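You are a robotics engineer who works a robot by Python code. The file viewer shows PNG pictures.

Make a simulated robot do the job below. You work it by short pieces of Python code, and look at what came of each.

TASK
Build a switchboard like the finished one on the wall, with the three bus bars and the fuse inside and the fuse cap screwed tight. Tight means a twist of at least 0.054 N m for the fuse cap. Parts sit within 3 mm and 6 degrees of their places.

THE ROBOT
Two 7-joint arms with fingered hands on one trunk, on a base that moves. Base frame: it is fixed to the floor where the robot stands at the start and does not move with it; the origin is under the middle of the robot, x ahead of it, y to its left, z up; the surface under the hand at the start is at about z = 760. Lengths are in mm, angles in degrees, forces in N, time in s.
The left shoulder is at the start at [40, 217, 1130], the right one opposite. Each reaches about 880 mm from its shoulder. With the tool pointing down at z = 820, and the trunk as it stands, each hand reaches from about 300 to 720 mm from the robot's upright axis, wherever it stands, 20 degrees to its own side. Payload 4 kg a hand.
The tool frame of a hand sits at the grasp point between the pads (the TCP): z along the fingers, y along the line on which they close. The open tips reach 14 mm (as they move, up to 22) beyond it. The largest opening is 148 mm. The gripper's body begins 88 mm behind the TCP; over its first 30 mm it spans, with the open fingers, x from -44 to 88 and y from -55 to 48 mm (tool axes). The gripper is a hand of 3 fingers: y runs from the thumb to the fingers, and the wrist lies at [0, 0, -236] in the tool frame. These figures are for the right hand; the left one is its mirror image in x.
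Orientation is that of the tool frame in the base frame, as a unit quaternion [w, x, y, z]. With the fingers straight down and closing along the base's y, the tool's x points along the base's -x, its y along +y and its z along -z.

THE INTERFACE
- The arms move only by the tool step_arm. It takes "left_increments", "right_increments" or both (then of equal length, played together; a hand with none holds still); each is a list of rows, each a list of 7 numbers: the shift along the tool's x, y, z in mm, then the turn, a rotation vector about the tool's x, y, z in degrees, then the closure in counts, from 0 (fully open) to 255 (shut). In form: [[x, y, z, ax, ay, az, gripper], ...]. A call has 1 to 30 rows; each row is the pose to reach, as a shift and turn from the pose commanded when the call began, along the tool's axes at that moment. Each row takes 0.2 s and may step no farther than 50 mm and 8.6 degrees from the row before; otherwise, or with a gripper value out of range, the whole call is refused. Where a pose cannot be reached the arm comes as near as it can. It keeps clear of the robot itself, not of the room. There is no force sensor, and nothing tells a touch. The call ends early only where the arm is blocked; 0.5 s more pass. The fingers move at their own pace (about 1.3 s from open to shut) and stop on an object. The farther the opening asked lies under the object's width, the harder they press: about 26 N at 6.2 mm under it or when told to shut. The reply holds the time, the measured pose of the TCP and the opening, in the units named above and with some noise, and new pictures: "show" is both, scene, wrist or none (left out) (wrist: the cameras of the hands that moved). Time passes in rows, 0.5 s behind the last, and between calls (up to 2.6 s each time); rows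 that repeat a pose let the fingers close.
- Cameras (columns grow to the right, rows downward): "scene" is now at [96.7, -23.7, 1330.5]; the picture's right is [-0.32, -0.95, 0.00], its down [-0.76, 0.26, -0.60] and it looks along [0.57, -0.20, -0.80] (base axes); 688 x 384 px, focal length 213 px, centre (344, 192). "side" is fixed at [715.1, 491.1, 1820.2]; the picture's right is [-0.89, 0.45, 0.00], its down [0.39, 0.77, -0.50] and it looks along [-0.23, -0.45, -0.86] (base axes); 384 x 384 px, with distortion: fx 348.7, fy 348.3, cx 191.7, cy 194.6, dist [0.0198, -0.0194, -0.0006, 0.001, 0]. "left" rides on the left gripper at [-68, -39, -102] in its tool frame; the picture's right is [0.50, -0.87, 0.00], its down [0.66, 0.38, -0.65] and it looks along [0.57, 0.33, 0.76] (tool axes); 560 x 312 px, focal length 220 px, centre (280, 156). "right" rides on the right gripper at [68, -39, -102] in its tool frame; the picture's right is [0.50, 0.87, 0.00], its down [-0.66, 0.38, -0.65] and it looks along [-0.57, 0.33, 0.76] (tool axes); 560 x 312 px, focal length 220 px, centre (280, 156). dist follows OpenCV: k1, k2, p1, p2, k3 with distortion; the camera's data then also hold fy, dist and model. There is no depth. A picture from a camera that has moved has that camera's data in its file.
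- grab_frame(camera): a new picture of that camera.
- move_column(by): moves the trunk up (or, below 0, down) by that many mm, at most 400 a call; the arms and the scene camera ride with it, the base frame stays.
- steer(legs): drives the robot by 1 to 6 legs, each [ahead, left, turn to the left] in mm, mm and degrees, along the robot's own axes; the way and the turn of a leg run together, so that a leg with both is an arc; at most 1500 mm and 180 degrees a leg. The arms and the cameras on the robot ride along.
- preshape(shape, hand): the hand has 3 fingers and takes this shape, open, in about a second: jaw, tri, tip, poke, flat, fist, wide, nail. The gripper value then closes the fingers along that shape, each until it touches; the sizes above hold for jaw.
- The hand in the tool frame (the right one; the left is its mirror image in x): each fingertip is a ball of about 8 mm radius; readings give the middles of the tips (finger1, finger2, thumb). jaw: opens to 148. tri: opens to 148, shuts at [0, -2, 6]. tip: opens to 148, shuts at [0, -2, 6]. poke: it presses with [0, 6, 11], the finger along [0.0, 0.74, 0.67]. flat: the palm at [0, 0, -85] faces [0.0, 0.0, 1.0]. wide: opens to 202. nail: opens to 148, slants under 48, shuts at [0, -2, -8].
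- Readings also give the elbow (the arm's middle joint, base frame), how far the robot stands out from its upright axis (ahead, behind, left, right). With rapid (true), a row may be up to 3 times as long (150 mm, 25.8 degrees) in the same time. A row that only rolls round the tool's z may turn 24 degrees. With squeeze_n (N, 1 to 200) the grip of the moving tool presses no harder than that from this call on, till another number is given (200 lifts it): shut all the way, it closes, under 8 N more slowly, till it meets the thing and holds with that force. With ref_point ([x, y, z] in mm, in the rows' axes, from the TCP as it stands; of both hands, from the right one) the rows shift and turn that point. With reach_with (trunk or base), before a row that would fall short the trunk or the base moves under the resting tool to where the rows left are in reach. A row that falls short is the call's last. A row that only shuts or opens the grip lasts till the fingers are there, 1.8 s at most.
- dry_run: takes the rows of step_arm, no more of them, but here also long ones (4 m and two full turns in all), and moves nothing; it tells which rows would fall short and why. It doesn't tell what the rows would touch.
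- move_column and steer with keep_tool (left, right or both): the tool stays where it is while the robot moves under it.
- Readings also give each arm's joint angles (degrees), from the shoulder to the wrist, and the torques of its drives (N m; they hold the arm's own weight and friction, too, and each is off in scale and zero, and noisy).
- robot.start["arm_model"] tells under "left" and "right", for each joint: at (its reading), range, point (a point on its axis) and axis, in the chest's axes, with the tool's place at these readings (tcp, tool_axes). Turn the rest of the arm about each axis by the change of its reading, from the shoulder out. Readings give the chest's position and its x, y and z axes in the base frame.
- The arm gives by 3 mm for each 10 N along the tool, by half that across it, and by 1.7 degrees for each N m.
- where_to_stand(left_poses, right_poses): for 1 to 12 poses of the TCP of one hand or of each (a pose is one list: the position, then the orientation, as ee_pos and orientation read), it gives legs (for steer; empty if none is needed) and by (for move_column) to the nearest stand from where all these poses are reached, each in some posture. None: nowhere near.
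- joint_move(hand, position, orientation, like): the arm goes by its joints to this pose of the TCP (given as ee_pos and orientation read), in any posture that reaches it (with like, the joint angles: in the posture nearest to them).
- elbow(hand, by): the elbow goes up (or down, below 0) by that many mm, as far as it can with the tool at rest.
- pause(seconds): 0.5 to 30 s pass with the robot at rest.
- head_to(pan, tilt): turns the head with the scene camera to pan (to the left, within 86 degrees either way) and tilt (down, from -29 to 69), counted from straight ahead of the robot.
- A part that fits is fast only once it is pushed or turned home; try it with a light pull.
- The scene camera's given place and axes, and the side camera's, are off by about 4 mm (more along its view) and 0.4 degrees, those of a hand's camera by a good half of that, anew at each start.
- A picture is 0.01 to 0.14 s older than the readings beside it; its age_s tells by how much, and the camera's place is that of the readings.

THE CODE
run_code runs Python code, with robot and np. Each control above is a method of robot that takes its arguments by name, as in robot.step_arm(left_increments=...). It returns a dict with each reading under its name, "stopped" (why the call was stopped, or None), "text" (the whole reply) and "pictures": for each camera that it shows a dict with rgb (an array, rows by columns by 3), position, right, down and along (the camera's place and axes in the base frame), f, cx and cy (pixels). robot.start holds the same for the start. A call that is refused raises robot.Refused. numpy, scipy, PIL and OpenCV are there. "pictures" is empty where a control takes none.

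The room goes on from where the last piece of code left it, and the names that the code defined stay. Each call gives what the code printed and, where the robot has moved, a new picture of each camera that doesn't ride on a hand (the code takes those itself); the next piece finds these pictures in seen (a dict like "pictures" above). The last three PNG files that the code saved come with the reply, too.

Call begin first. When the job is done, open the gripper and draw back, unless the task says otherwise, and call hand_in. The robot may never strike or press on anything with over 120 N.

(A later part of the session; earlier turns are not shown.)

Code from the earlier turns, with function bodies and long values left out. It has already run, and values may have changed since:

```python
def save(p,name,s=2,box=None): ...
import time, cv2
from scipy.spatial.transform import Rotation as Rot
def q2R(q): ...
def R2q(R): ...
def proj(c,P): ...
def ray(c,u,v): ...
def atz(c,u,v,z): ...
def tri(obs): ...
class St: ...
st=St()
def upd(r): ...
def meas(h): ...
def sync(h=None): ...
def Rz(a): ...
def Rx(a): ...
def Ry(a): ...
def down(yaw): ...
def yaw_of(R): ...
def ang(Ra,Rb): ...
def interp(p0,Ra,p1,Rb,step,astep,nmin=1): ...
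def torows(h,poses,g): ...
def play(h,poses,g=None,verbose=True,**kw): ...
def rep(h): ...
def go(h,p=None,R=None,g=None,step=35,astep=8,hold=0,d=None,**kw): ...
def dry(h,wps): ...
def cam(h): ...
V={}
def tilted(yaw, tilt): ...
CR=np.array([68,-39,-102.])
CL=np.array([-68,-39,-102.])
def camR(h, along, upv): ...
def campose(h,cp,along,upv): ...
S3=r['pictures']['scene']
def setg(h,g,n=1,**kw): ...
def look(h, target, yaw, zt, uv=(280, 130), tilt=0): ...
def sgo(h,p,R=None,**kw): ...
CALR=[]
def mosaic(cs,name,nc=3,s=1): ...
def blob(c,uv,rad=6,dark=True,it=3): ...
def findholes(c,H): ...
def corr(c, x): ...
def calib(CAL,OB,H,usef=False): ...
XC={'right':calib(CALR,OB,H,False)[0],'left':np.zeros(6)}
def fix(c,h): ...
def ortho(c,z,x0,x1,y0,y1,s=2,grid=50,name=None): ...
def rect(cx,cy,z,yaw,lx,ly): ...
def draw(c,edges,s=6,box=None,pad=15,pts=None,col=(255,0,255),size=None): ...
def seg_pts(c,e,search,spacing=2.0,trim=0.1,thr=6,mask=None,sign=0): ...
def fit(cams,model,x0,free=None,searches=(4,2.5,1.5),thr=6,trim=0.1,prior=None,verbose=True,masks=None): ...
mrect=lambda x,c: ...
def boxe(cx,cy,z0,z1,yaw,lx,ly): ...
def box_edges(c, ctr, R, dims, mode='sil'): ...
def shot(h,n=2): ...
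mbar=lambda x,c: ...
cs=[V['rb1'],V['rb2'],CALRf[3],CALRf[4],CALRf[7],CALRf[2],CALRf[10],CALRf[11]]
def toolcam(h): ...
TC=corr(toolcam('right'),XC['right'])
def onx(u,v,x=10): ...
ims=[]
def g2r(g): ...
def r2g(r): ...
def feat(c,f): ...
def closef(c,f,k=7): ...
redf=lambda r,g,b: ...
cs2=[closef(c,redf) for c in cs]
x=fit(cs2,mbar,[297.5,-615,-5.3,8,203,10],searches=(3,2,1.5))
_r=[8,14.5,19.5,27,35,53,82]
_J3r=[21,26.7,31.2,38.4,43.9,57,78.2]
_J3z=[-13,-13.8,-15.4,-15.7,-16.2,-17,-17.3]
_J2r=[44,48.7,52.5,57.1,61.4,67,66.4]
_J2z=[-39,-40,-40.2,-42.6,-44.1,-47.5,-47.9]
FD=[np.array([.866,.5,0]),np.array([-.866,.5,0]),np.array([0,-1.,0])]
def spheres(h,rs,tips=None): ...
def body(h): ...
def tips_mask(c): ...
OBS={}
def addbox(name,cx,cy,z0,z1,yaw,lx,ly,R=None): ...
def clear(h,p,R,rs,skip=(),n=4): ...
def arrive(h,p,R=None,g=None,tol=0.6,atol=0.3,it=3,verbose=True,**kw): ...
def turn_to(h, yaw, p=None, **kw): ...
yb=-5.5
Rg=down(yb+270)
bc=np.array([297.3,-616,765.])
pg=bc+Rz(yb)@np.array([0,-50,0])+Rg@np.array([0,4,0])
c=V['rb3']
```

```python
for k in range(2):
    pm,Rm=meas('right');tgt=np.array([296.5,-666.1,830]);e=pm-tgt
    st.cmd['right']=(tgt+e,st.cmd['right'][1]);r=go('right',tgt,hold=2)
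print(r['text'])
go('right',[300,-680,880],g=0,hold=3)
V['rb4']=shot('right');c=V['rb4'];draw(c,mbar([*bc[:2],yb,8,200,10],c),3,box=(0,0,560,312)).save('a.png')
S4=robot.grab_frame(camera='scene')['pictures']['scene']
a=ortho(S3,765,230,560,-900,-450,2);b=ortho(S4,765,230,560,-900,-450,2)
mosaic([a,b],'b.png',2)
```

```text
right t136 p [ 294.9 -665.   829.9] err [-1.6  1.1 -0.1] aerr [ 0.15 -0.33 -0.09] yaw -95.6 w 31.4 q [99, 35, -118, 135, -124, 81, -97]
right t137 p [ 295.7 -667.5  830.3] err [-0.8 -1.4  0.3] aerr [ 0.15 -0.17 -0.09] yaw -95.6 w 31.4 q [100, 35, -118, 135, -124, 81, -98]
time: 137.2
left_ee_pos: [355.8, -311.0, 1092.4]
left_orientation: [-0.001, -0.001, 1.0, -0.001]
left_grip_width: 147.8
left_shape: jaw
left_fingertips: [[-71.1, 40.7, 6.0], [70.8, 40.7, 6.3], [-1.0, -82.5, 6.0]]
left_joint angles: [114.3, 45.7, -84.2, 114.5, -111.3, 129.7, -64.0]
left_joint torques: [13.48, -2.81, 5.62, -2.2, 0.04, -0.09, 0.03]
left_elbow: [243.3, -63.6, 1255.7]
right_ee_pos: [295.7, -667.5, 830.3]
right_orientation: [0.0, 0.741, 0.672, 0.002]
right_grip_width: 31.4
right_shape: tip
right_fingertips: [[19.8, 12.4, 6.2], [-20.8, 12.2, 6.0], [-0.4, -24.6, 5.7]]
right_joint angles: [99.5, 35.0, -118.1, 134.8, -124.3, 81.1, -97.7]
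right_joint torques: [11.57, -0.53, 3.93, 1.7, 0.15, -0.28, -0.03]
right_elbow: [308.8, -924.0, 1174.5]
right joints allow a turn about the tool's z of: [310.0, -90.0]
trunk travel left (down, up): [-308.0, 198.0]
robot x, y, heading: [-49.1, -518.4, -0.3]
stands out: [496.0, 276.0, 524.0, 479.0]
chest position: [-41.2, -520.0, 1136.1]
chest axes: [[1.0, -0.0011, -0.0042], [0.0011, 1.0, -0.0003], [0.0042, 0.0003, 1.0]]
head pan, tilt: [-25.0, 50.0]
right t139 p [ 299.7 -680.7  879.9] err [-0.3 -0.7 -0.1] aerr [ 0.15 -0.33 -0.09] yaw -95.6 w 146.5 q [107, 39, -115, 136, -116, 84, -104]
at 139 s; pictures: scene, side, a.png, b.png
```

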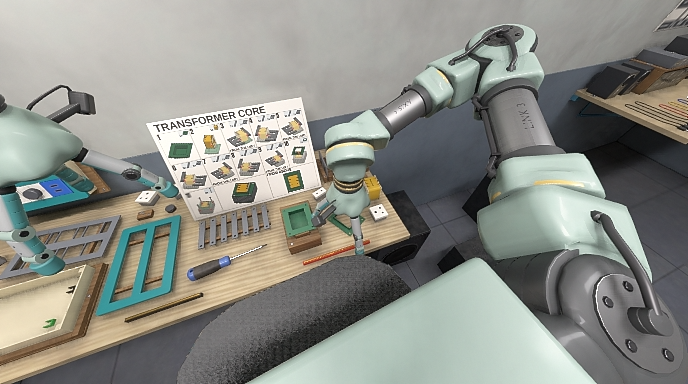

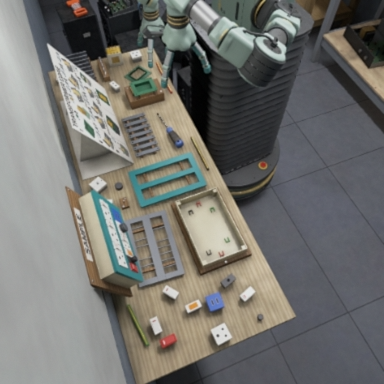

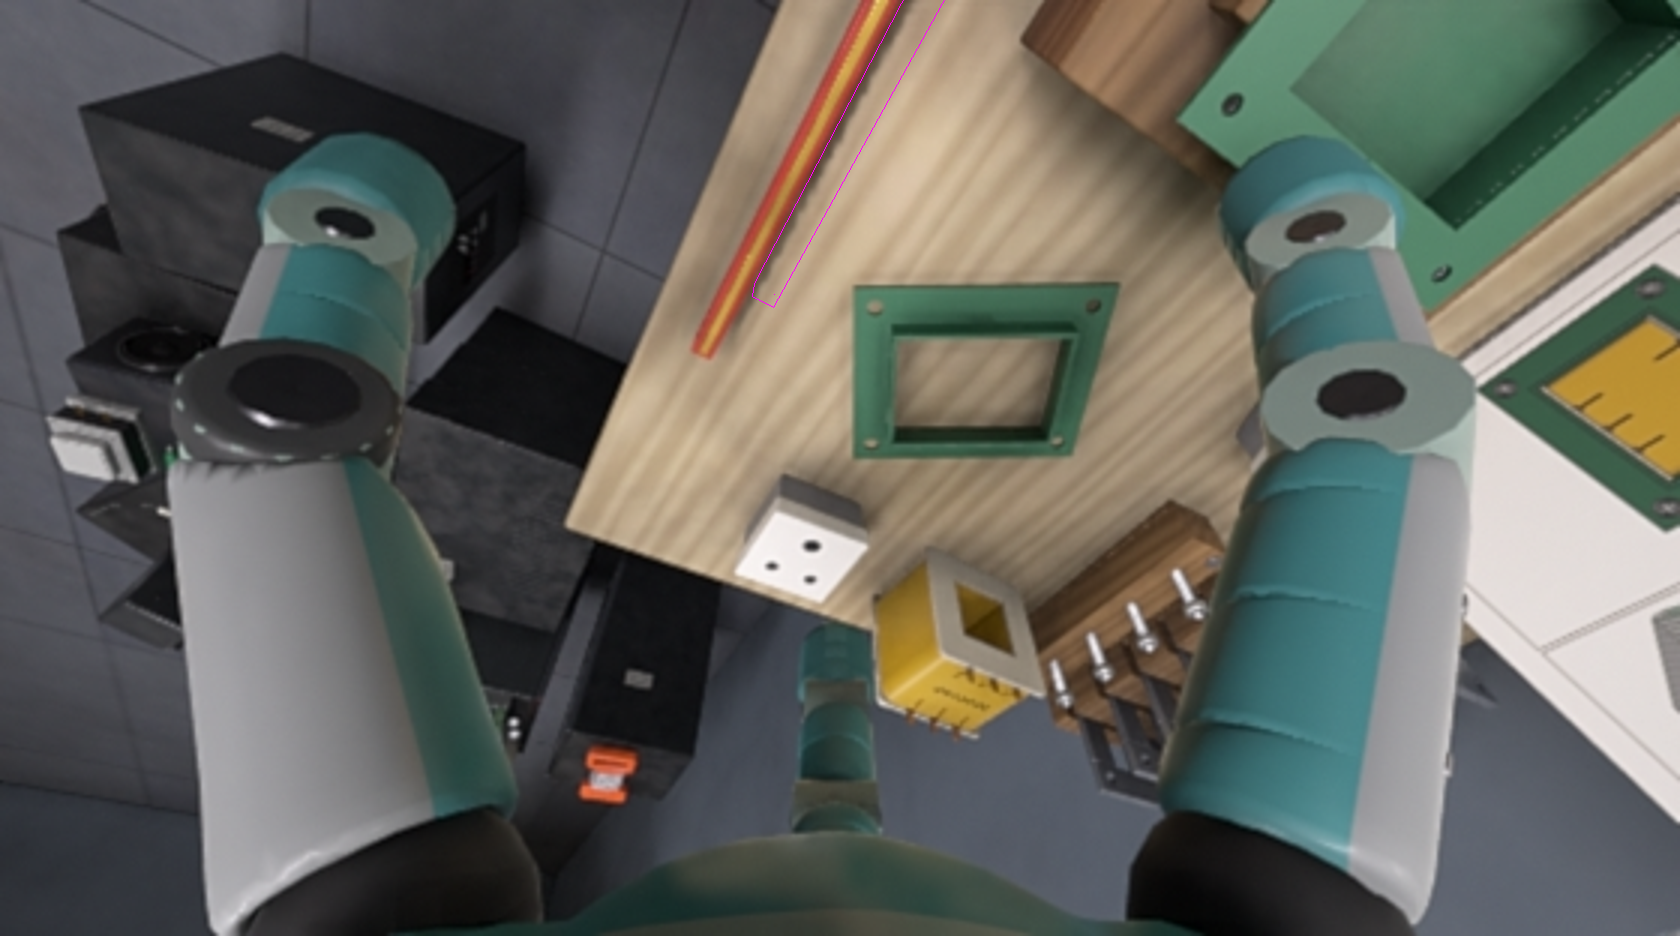

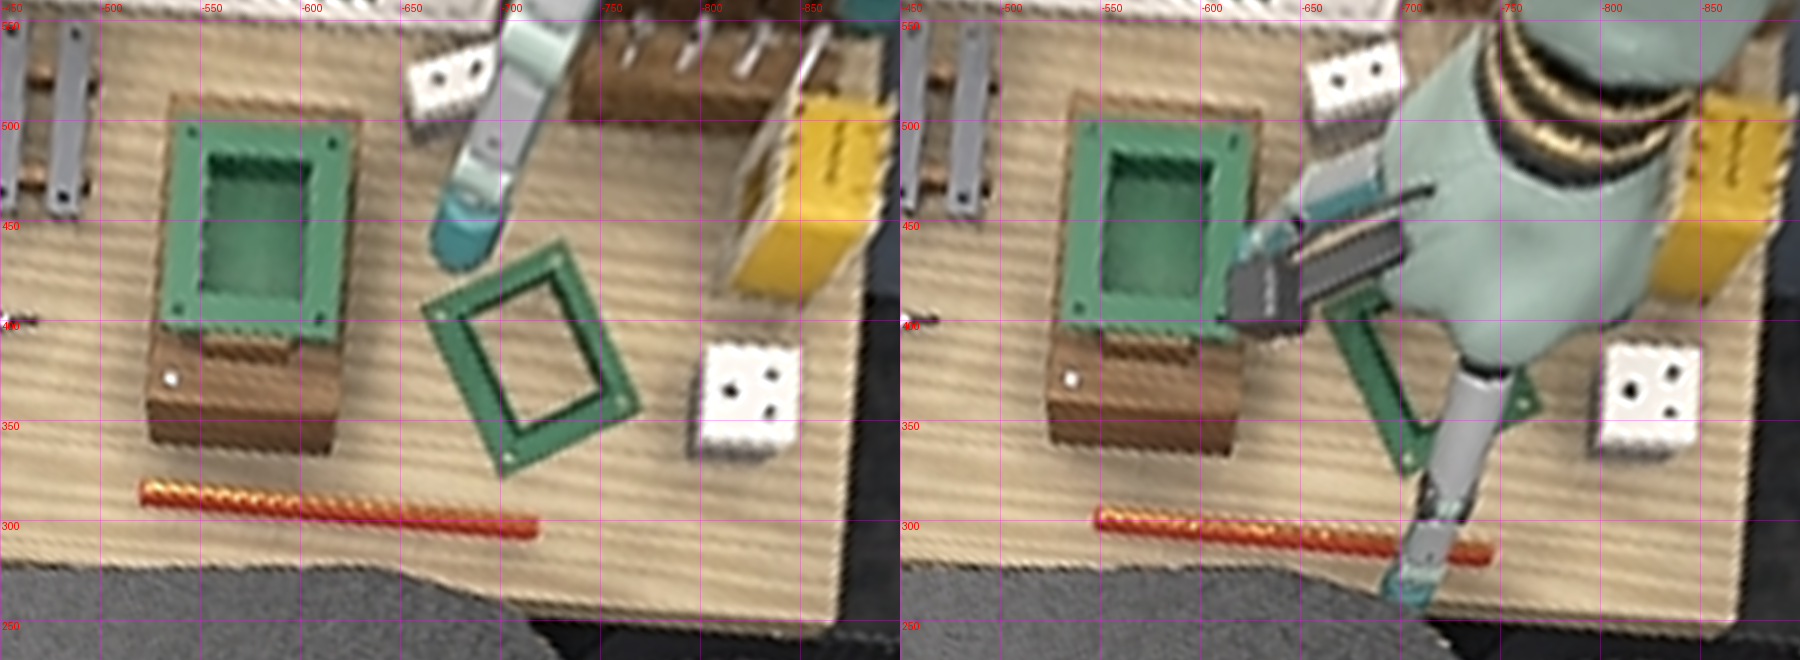

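```python
def shift_between(c0,c1,z,win,s=2):
    d=dict(c0);d['rgb']=c1['rgb']
    a=np.asarray(ortho(c0,z,*win,s,grid=0).convert('L'),np.float32);b=np.asarray(ortho(d,z,*win,s,grid=0).convert('L'),np.float32)
    w=np.eye(2,3,dtype=np.float32)
    _,w=cv2.findTransformECC(a,b,w,cv2.MOTION_TRANSLATION,(3,100,1e-6),None,5)
    return np.array([w[1,2],w[0,2]])/s
go('right',[310,-700,850],hold=3)
c0=shot('right');win=(300,400,-760,-680)
p0=st.cmd['right'][0].copy();m0=meas('right')[0]
seq=[(0.5*k,0) for k in(1,2,3,4,5,6,5,4,3,2,1,0)]+[(0,0.5*k) for k in(1,2,3,4,5,6,5,4,3,2,1,0)]
for dx,dy in seq:
    go('right',p0+[dx,dy,0],hold=1,verbose=False)
    c=shot('right',1)
    print((dx,dy),'read',meas('right')[0]-m0,'seen',shift_between(c0,c,765,win),st.last['right_joint angles'])
```

```text
right t140 p [ 310.2 -699.4  850.3] err [0.2 0.6 0.3] aerr [ 0.15 -0.33 -0.09] yaw -95.6 w 146.6 q [104, 41, -119, 134, -120, 81, -106]
(0.5, 0) read [ 1.6 -3.2  0.8] seen [ 0.79 -0.74] [103.7, 41.5, -118.9, 133.9, -120.0, 81.3, -106.6]
(1.0, 0) read [ 1.8 -3.2  0.9] seen [ 1.12 -0.85] [103.7, 41.5, -118.9, 133.9, -120.0, 81.3, -106.6]
(1.5, 0) read [ 1.7 -2.5 -0.8] seen [ 2.09 -0.81] [103.7, 41.5, -118.9, 133.7, -119.9, 81.3, -106.8]
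(2.0, 0) read [ 1.8 -1.5  0. ] seen [ 2.72 -1.24] [103.7, 41.5, -118.9, 133.5, -119.9, 81.2, -107.0]
(2.5, 0) read [ 1.8 -1.5 -0.1] seen [ 2.69 -1.08] [103.7, 41.5, -118.9, 133.5, -119.9, 81.2, -107.0]
(3.0, 0) read [ 3.2 -2.3  0.4] seen [ 3.88 -1.43] [103.8, 41.5, -118.9, 133.4, -119.6, 81.3, -107.3]
(2.5, 0) read [ 2.7 -0.4  1.2] seen [ 3.03 -1.35] [103.8, 41.5, -118.9, 133.6, -119.8, 81.3, -107.0]
(2.0, 0) read [ 2.6 -0.5  1. ] seen [ 2.78 -1.38] [103.8, 41.5, -118.9, 133.6, -119.8, 81.3, -107.0]
(1.5, 0) read [ 2.1 -2.2 -0.3] seen [ 1.65 -1.3 ] [103.7, 41.6, -118.9, 133.8, -119.9, 81.3, -106.8]
(1.0, 0) read [ 2.1 -2.  -0.5] seen [ 1.48 -1.05] [103.7, 41.5, -118.9, 133.8, -119.9, 81.3, -106.7]
(0.5, 0) read [ 2.1 -1.8 -0.5] seen [ 1.56 -0.8 ] [103.7, 41.5, -118.9, 133.8, -119.9, 81.3, -106.7]
(0.0, 0) read [ 0.9 -0.9 -1. ] seen [ 0.63 -0.59] [103.7, 41.5, -118.9, 134.1, -120.1, 81.3, -106.5]
(0, 0.5) read [ 0.8 -0.6 -1.2] seen [ 0.36 -0.4 ] [103.6, 41.4, -118.8, 134.0, -120.1, 81.3, -106.4]
(0, 1.0) read [ 0.9 -0.4 -1.2] seen [ 0.43 -0.13] [103.6, 41.4, -118.8, 134.0, -120.1, 81.3, -106.4]
(0, 1.5) read [-0.8  0.2  0.1] seen [0.55 0.37] [103.6, 41.3, -118.8, 134.0, -120.1, 81.3, -106.4]
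(0, 2.0) read [-0.7  0.6  0. ] seen [0.54 0.69] [103.6, 41.2, -118.8, 133.9, -120.1, 81.3, -106.3]
(0, 2.5) read [ 0.2  0.2 -0.6] seen [0.63 1.31] [103.5, 41.1, -118.8, 133.9, -120.1, 81.3, -106.3]
(0, 3.0) read [ 0.4  0.6 -0.4] seen [1.  1.5] [103.6, 41.1, -118.7, 133.9, -119.9, 81.4, -106.3]
(0, 2.5) read [ 0.5  0.7 -0.3] seen [1.14 1.5 ] [103.6, 41.1, -118.6, 133.9, -119.9, 81.4, -106.3]
(0, 2.0) read [ 0.2  0.3 -0.4] seen [0.9  1.15] [103.6, 41.1, -118.7, 133.9, -120.0, 81.4, -106.3]
(0, 1.5) read [ 0.2 -0.2  0.4] seen [0.56 0.76] [103.6, 41.2, -118.7, 134.0, -120.1, 81.4, -106.3]
(0, 1.0) read [ 0.  -0.6  0.3] seen [0.39 0.51] [103.6, 41.3, -118.8, 134.1, -120.1, 81.4, -106.3]
(0, 0.5) read [ 1.1 -1.4 -0.6] seen [ 0.64 -0.29] [103.6, 41.5, -118.8, 134.0, -120.1, 81.3, -106.6]
(0, 0.0) read [ 1.2 -1.5 -0.6] seen [ 0.8  -0.47] [103.6, 41.5, -118.8, 134.0, -120.1, 81.3, -106.5]
at 152 s; pictures: scene, side
```

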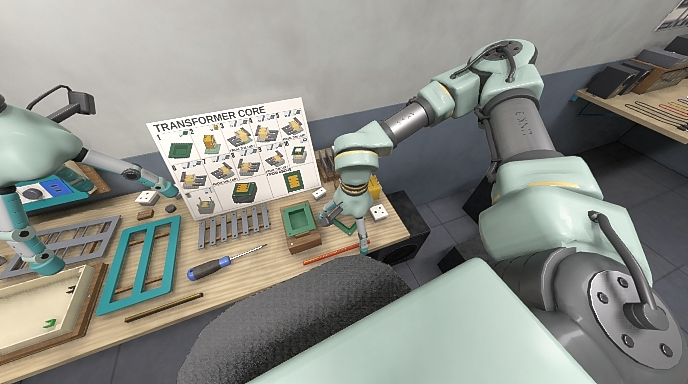

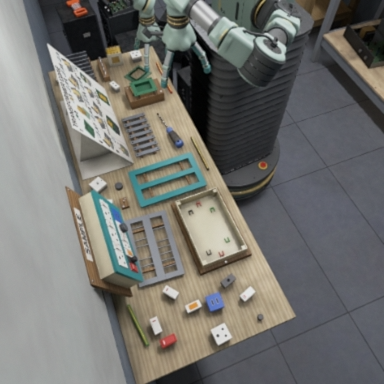

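```python
def mount_of(cs):
    Rs=[];ts=[]
    for c in cs:
        raw=c.get('raw',c);p,R=c['tcp'];M=np.stack([raw['right'],raw['down'],raw['along']],1)
        Rs.append(R.T@M);ts.append(R.T@(np.asarray(raw['position'])-p))
    return np.mean(ts,0),Rot.from_matrix(np.array(Rs)).mean().as_matrix()
MT={'right':mount_of(CALR)}
print(MT)
def camat(h,p,R,base=None):
    t,M=MT[h];M=R@M
    d=dict(base or {});d.update(position=p+R@t,right=M[:,0],down=M[:,1],along=M[:,2]);d.setdefault('f',219.6);d.setdefault('cx',280.);d.setdefault('cy',156.)
    d=corr(d,XC[h]);d['tcp']=(p,R);return d
def cshot(h,n=2):
    # picture whose camera place comes from the commanded pose
    c=shot(h,n);p,R=st.cmd[h];d=camat(h,p,R,c);d['meas']=c['tcp'];return d
def nudge(h,k=0.4):
    p,R=st.cmd[h];pm,Rm=meas(h)
    st.cmd[h]=(p+k*(pm-p),Rot.from_rotvec(k*Rot.from_matrix(Rm@R.T).as_rotvec()).as_matrix()@R)
def arrive(h,p,R=None,g=None,verbose=True,k=0.5,**kw):
    R=st.cmd[h][1] if R is None else R;p=np.array(p,float);kw.setdefault('hold',2)
    go(h,p,R,g,verbose=False,**kw)
    if not st.stopped:
        nudge(h,k);go(h,p,R,verbose=False,hold=1)
    if verbose: rep(h)
bar0=[297.3-13,-616-28,-5.3,8,200,10]
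cs=[V['rb3'],V['rb4'],c0]
for c in cs: c['mask']=tips_mask(c)
x=fit([closef(c,redf) for c in cs],mbar,bar0,free=[0,1,2],searches=(5,3,2))
draw(cs[1],mbar(x,cs[1]),4,box=(150,0,400,200),pts=fit.pts[1]).save('a.png')
yb=x[2];Rg=down(yb+270);bc=np.array([x[0],x[1],765.])
for off in (0,-10,-20,-30):
    pg=bc+Rz(yb)@np.array([0,off,0])+Rg@np.array([0,4,0]);pg[2]=774.7
    print(off,pg,clear('right',pg,Rg,24))
```

```text
{'right': (array([  68.21,  -38.92, -101.47]), array([[ 0.5 , -0.65, -0.57],
       [ 0.87,  0.38,  0.33],
       [-0.  , -0.65,  0.76]]))}
fit [ 283.7  -647.87   -5.14    8.    200.     10.  ] n 534 mad 0.41 inl 0.81
0 [ 287.69 -648.23  774.7 ] [(2.4, 'jig'), (17.7, 'jigtop'), (22.6, 'lid')]
-10 [ 286.79 -658.19  774.7 ] [(2.9, 'jig'), (19.0, 'jigtop'), (19.0, 'lid')]
-20 [ 285.89 -668.15  774.7 ] [(6.9, 'jig'), (18.1, 'lid'), (23.1, 'jigtop')]
-30 [ 285.   -678.11  774.7 ] [(13.4, 'jig'), (20.1, 'lid'), (29.3, 'jigtop')]
at 152 s; pictures: a.png
```

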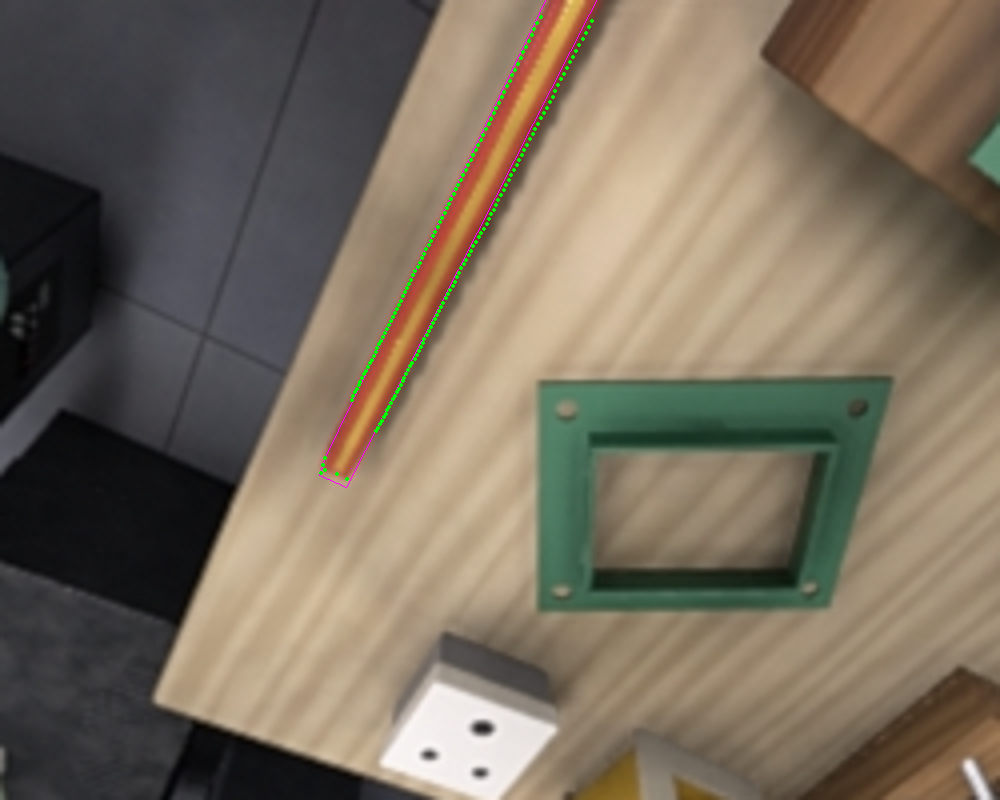

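```python
bc=bc+Rz(yb)@np.array([0,1.5,0])
pg=bc+Rz(yb)@np.array([0,-21,0])+Rg@np.array([0,4,0])
go('right',[pg[0],pg[1],850],Rg,g=r2g(24),hold=3)
arrive('right',[pg[0],pg[1],800],Rg)
c=cshot('right');x=fit([closef(c,redf)],mbar,[*bc[:2],yb,8,200,10],free=[0,2],searches=(5,3,2))
draw(c,mbar(x,c),2.8,box=(0,0,560,312),pts=fit.pts[0]).save('a.png')
if abs(x[0]-bc[0])<2.5 and fit.n>40:
    for z in (780,777,776,775,774,773,772):
        go('right',[pg[0],pg[1],z],hold=1,verbose=False,step=8)
        print(z,meas('right')[0],st.last['right_joint torques'],st.last['right_fingertips'],st.last['right_joint angles'])
    go('right',[pg[0],pg[1],776],hold=1)
    save(cshot('right'),'b.png',2.8)
```

```text
right t154 p [ 285.7 -668.1  851.3] err [-0.24 -0.45  1.3 ] aerr [ 0.08 -0.08  0.11] yaw -95.0 w 66.4 q [103, 36, -117, 138, -122, 82, -97]
right t156 p [ 286.1 -668.2  799.4] err [ 0.16 -0.55 -0.6 ] aerr [ 0.08 -0.08  0.11] yaw -95.0 w 32.7 q [96, 34, -121, 135, -130, 80, -94]
fit [ 283.89 -646.38   -5.59    8.    200.     10.  ] n 263 mad 0.06 inl 1.00
780 [ 287.  -668.3  779.3] [10.96, -0.82, 3.43, 2.59, 0.07, -0.35, -0.01] [[21.1, 11.9, 6.1], [-20.9, 11.3, 6.3], [0.5, -23.3, 5.8]] [93.2, 33.7, -122.3, 133.7, -132.8, 78.5, -93.6]
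777 [ 286.  -668.4  777.2] [10.89, -0.62, 3.4, 2.22, 0.07, -0.4, -0.03] [[21.1, 11.9, 6.1], [-20.9, 11.3, 6.3], [0.5, -23.3, 5.8]] [93.0, 33.7, -122.4, 133.6, -133.2, 78.5, -93.5]
776 [ 286.1 -668.5  775.8] [10.87, 0.01, 3.36, 2.28, 0.12, -0.36, -0.04] [[21.1, 11.9, 6.1], [-20.9, 11.3, 6.3], [0.5, -23.3, 5.8]] [92.8, 33.7, -122.5, 133.6, -133.4, 78.4, -93.4]
775 [ 286.2 -667.3  774.6] [10.95, -0.91, 3.43, 2.31, 0.11, -0.32, -0.02] [[21.1, 11.9, 6.1], [-20.9, 11.3, 6.3], [0.5, -23.3, 5.8]] [92.6, 33.6, -122.6, 133.4, -133.5, 78.4, -93.3]
774 [ 285.9 -667.2  774.3] [10.43, -0.04, 3.03, 1.99, 0.23, -0.34, -0.09] [[21.1, 11.9, 6.1], [-20.9, 11.3, 6.3], [0.5, -23.3, 5.8]] [92.6, 33.6, -122.6, 133.4, -133.5, 78.3, -93.3]
773 [ 286.5 -667.3  774.4] [10.09, -0.27, 2.06, 1.98, 0.22, -0.16, -0.08] [[21.1, 11.9, 6.1], [-20.0, 12.2, 6.0], [0.5, -23.3, 5.8]] [92.6, 33.6, -122.6, 133.3, -133.4, 78.3, -93.5]
772 [ 286.6 -667.3  774.6] [9.04, -0.93, 1.55, 2.12, 0.09, -0.27, -0.01] [[21.1, 11.9, 6.1], [-20.4, 10.6, 6.3], [0.5, -23.3, 5.8]] [92.6, 33.7, -122.5, 133.3, -133.4, 78.2, -93.5]
right t161 p [ 285.4 -667.3  775.3] err [-0.54  0.35 -0.7 ] aerr [ 0.08 -0.08  0.11] yaw -95.0 w 31.4 q [93, 34, -122, 134, -133, 78, -93]
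at 161 s; pictures: scene, side, a.png, b.png
```

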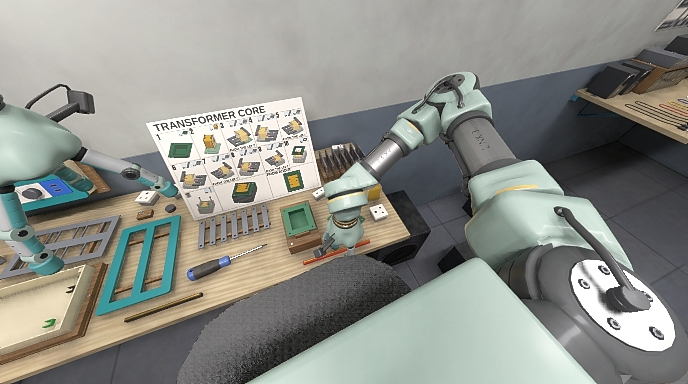

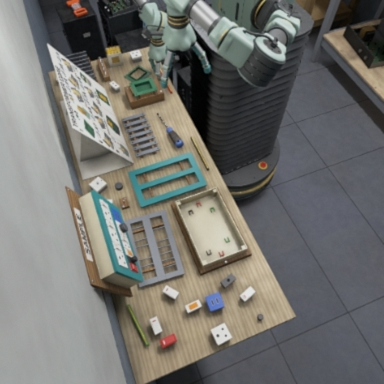

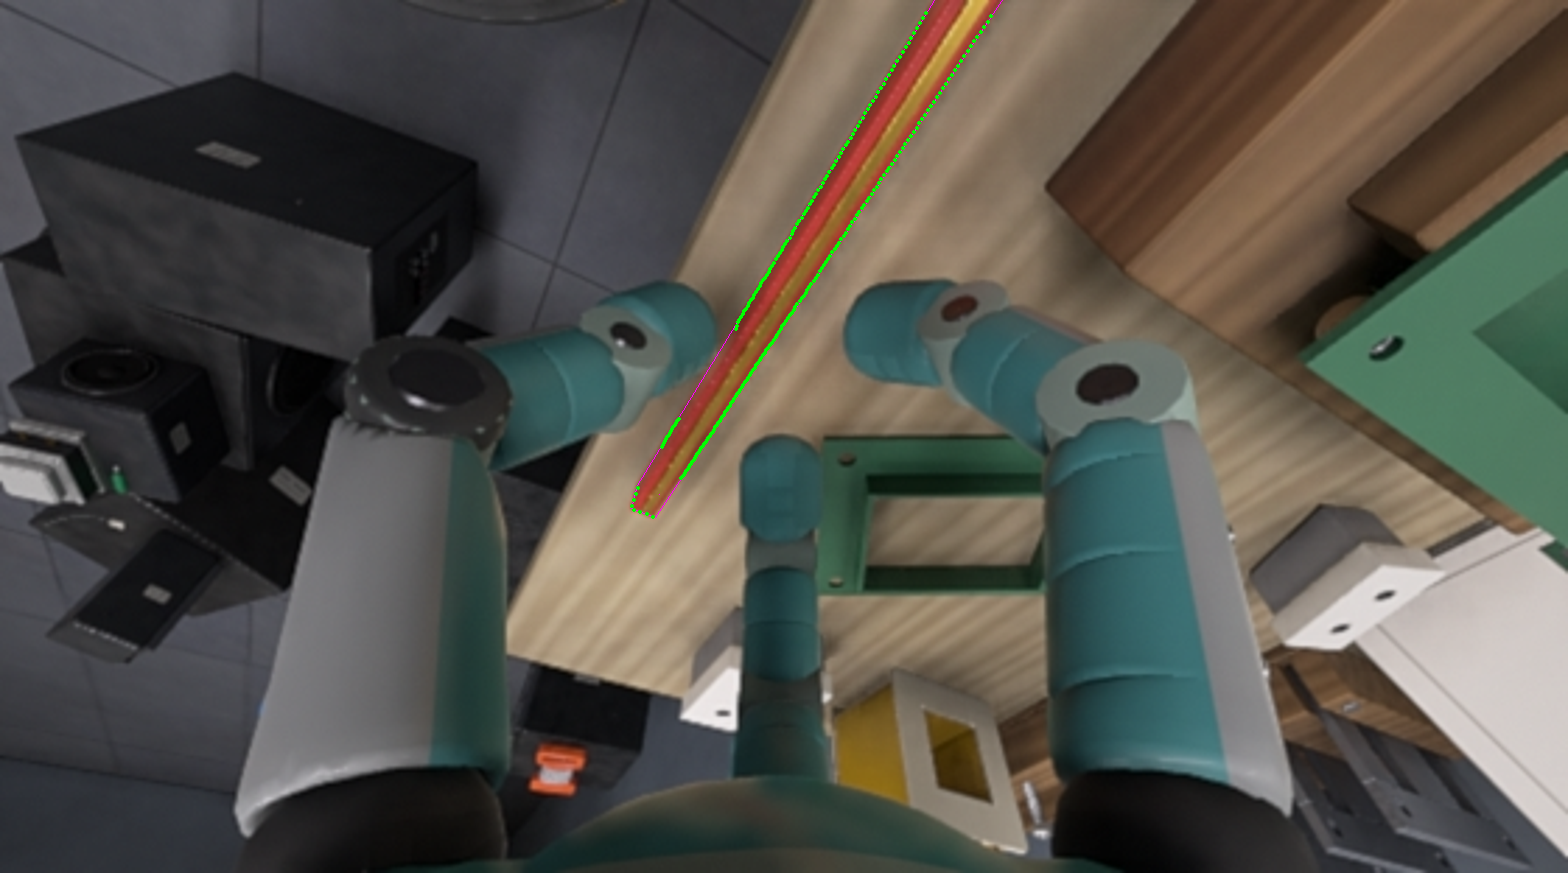

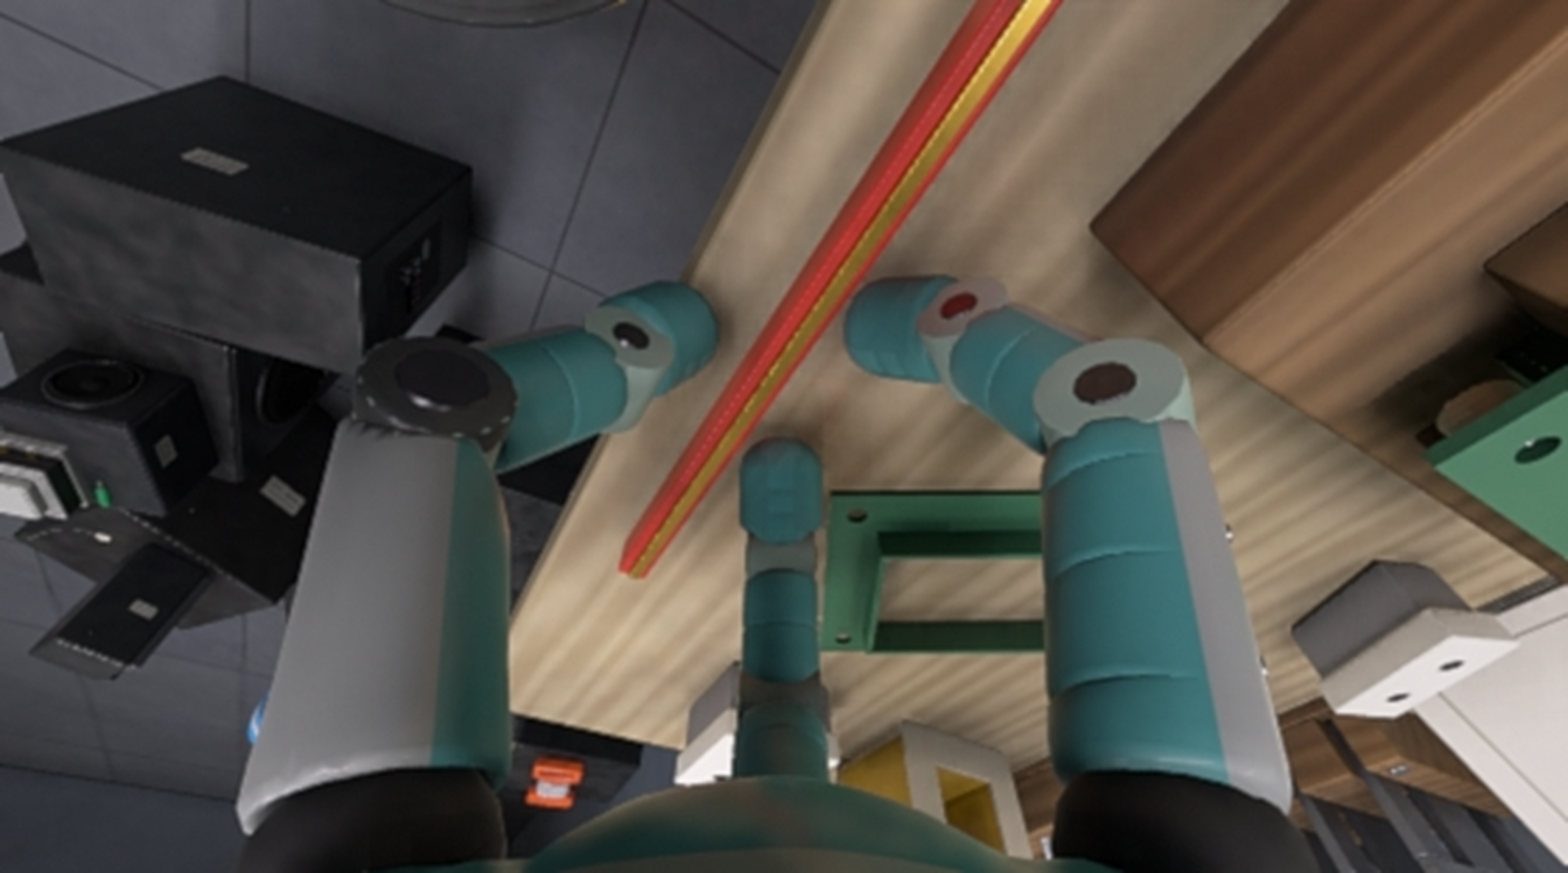

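```python
def grip(h,g,sq=None,n=2):
    kw={} if sq is None else dict(squeeze_n=sq)
    r=play(h,[st.cmd[h]]*n,g,verbose=False,**kw)
    print(h,'grip',g,'w',st.last[h+'_grip_width'],'tips',st.last[h+'_fingertips']);return r
go('right',[pg[0],pg[1],775],hold=1)
grip('right',255,10)
c1=cshot('right')
go('right',d=[0,0,15],step=5,hold=1)
print(st.last['right_fingertips'])
c2=cshot('right')
mosaic([c1,c2],'a.png',1,2.2)
```

```text
right t162 p [ 285.5 -668.4  775.9] err [-0.44 -0.75  0.9 ] aerr [ 0.08 -0.08  0.11] yaw -95.0 w 30.1 q [93, 34, -122, 133, -133, 78, -93]
right grip 255 w 5.6 tips [[11.7, 7.3, 7.5], [-11.3, 7.6, 6.4], [0.0, -14.1, 6.8]]
right t164 p [ 286.1 -668.5  790.3] err [ 0.16 -0.85  0.3 ] aerr [ 0.08 -0.08  0.11] yaw -95.0 w 8.8 q [94, 34, -122, 135, -132, 79, -94]
[[5.5, 5.2, 5.0], [-7.9, 6.0, 3.8], [0.0, -12.9, 6.5]]
at 164 s; pictures: scene, side, a.png
```

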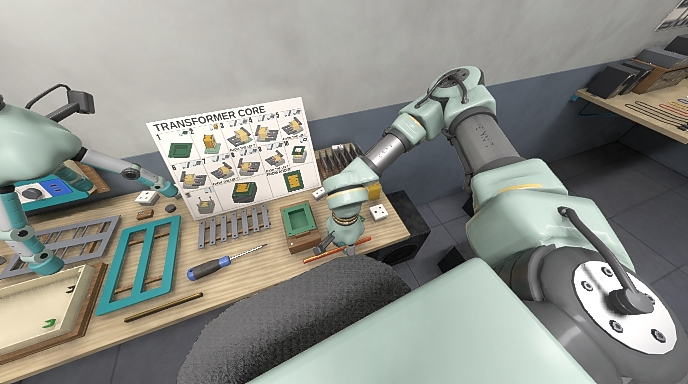

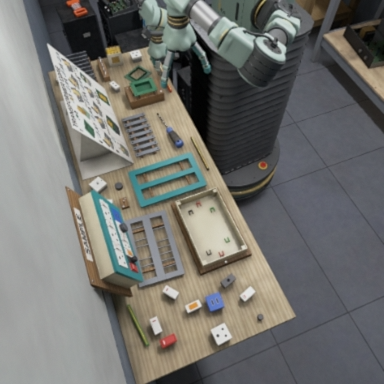

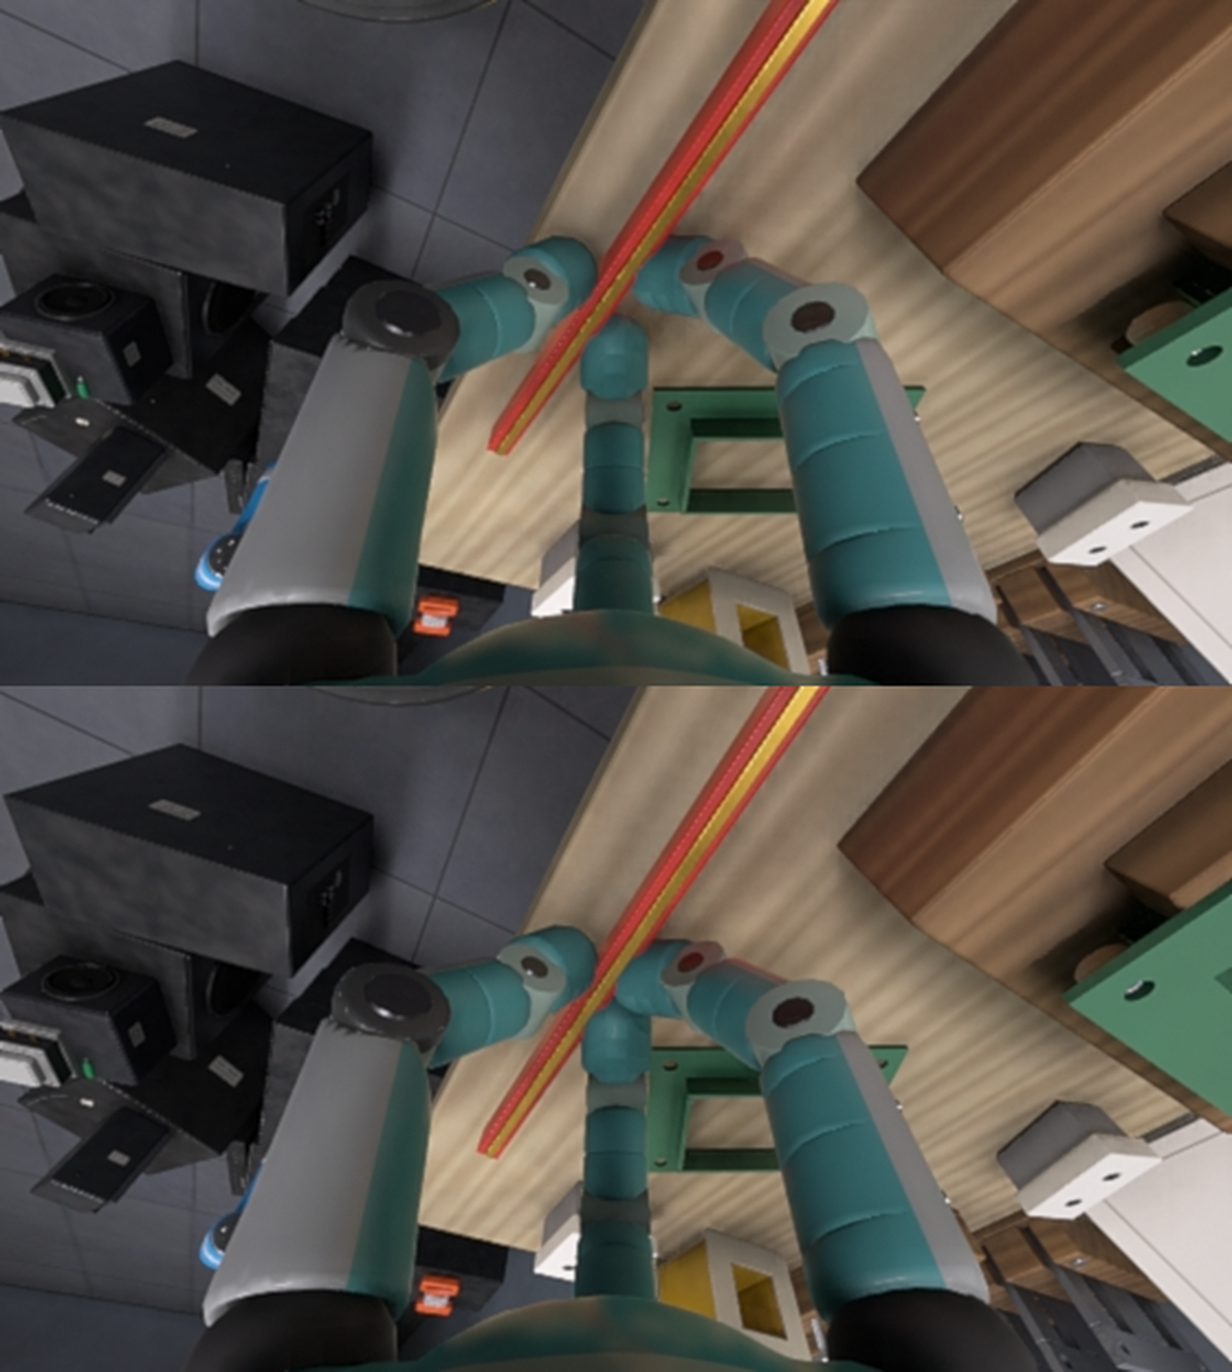

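```python
upd(robot.pause(seconds=1.5));print(st.last['right_fingertips'],st.last['right_grip_width'])
c3=cshot('right');S=robot.grab_frame(camera='scene')['pictures']['scene']
def mbar6(x,c): return box_edges(c,x[:3],Rz(x[3])@Rx(x[4])@Ry(x[5]),[8,x[6],10])
for c,z in((c1,765),(c2,780),(c3,780)):
    x=fit([closef(c,redf)],mbar6,[*bc[:2],z,yb,0,0,200],free=[0,1,2,3,4],searches=(8,5,3,2),prior=[0.1,0.1,0.3,0.1,0.3,0,0])
draw(c3,mbar6(x,c3),5,box=(190,0,400,230),pts=fit.pts[0]).save('a.png')
draw(S,mbar6(x,S),12,box=(295,215,385,275)).save('b.png')
```

```text
[[5.5, 5.2, 5.0], [-7.4, 4.6, 4.0], [0.0, -14.1, 5.6]] 8.9
fit [ 285.32 -646.6   763.2    -5.64   -0.26    0.    200.  ] n 253 mad 0.05 inl 0.98
fit [ 285.22 -667.5   771.85   -5.09   -0.43    0.    200.  ] n 233 mad 0.08 inl 0.97
fit [ 285.92 -679.61  764.23   -3.62    0.25    0.    200.  ] n 209 mad 0.11 inl 0.95
at 165 s; pictures: scene, side, a.png, b.png
```

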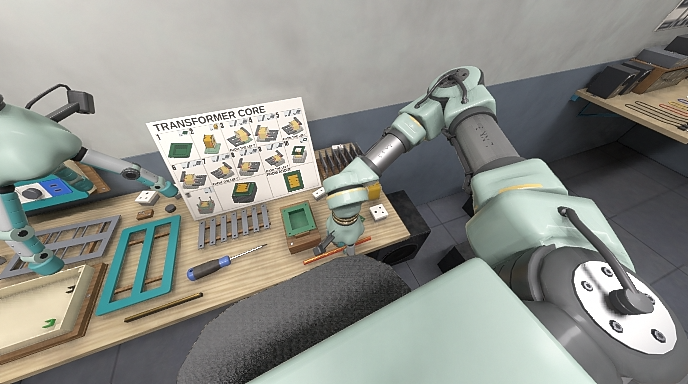

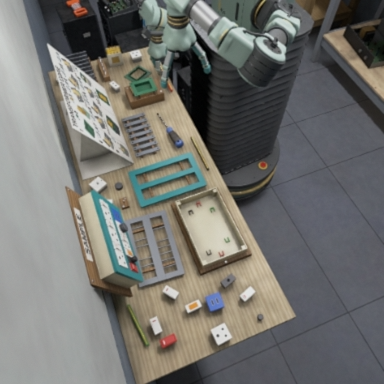

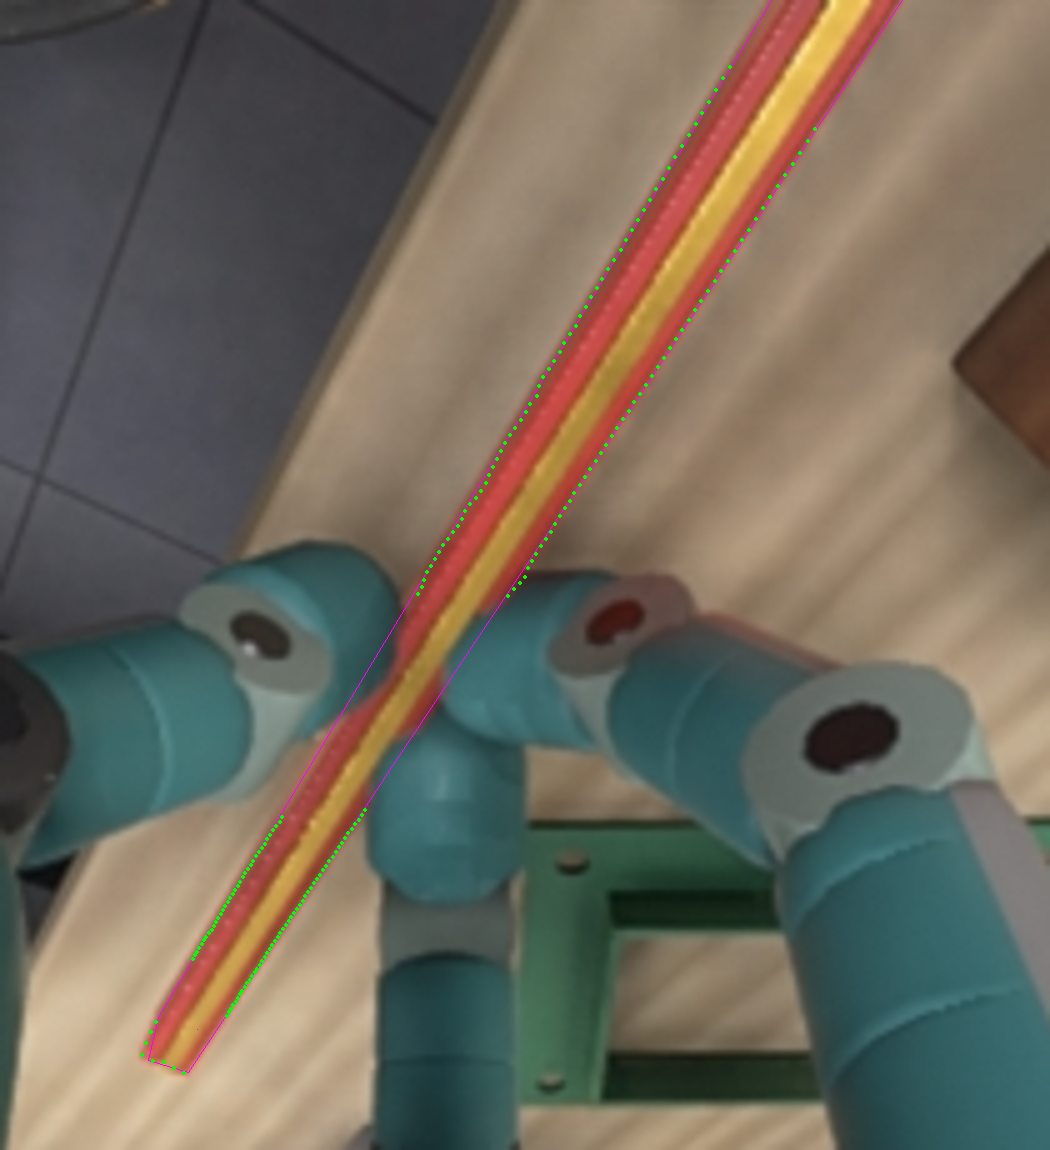

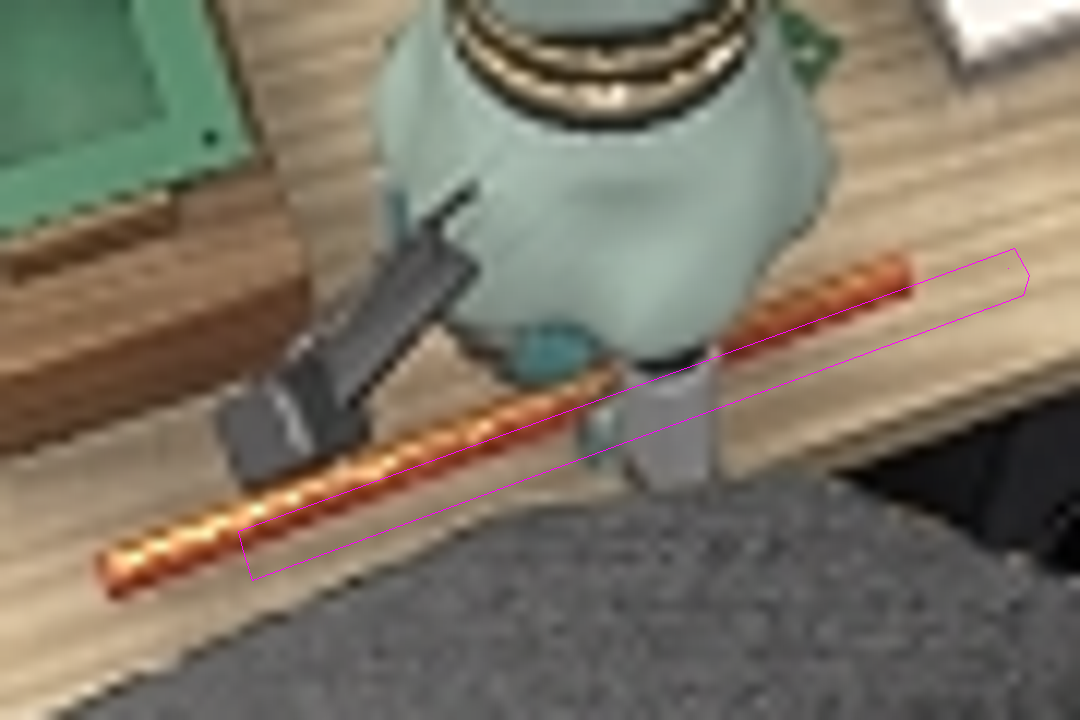

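```python
go('right',[pg[0]+3,pg[1],777],step=4,hold=1)
c1=cshot('right')
grip('right',r2g(24),n=2)
go('right',[pg[0]+3,pg[1],805],step=10,hold=1)
c2=cshot('right')
x=fit([closef(c2,redf)],mbar,[bc[0]+3,bc[1],yb,8,200,10],free=[0,1,2],searches=(8,5,3,2))
mosaic([c1,draw(c2,mbar(x,c2),1,box=(0,0,560,312))],'a.png',1,2.2)
```

```text
right t166 p [ 288.9 -667.4  777.3] err [-0.04  0.25  0.3 ] aerr [ 0.08 -0.08  0.11] yaw -95.0 w 8.9 q [93, 34, -122, 133, -133, 78, -94]
right grip 199.86486486486487 w 31.6 tips [[20.7, 11.7, 6.1], [-20.2, 11.4, 6.4], [-0.6, -23.2, 5.7]]
right t169 p [ 288.6 -668.2  804.7] err [-0.34 -0.55 -0.3 ] aerr [ 0.08 -0.08  0.11] yaw -95.0 w 31.5 q [97, 34, -120, 135, -129, 80, -95]
fit [ 286.72 -646.68   -6.48    8.    200.     10.  ] n 242 mad 0.07 inl 1.00
at 169 s; pictures: scene, side, a.png
```

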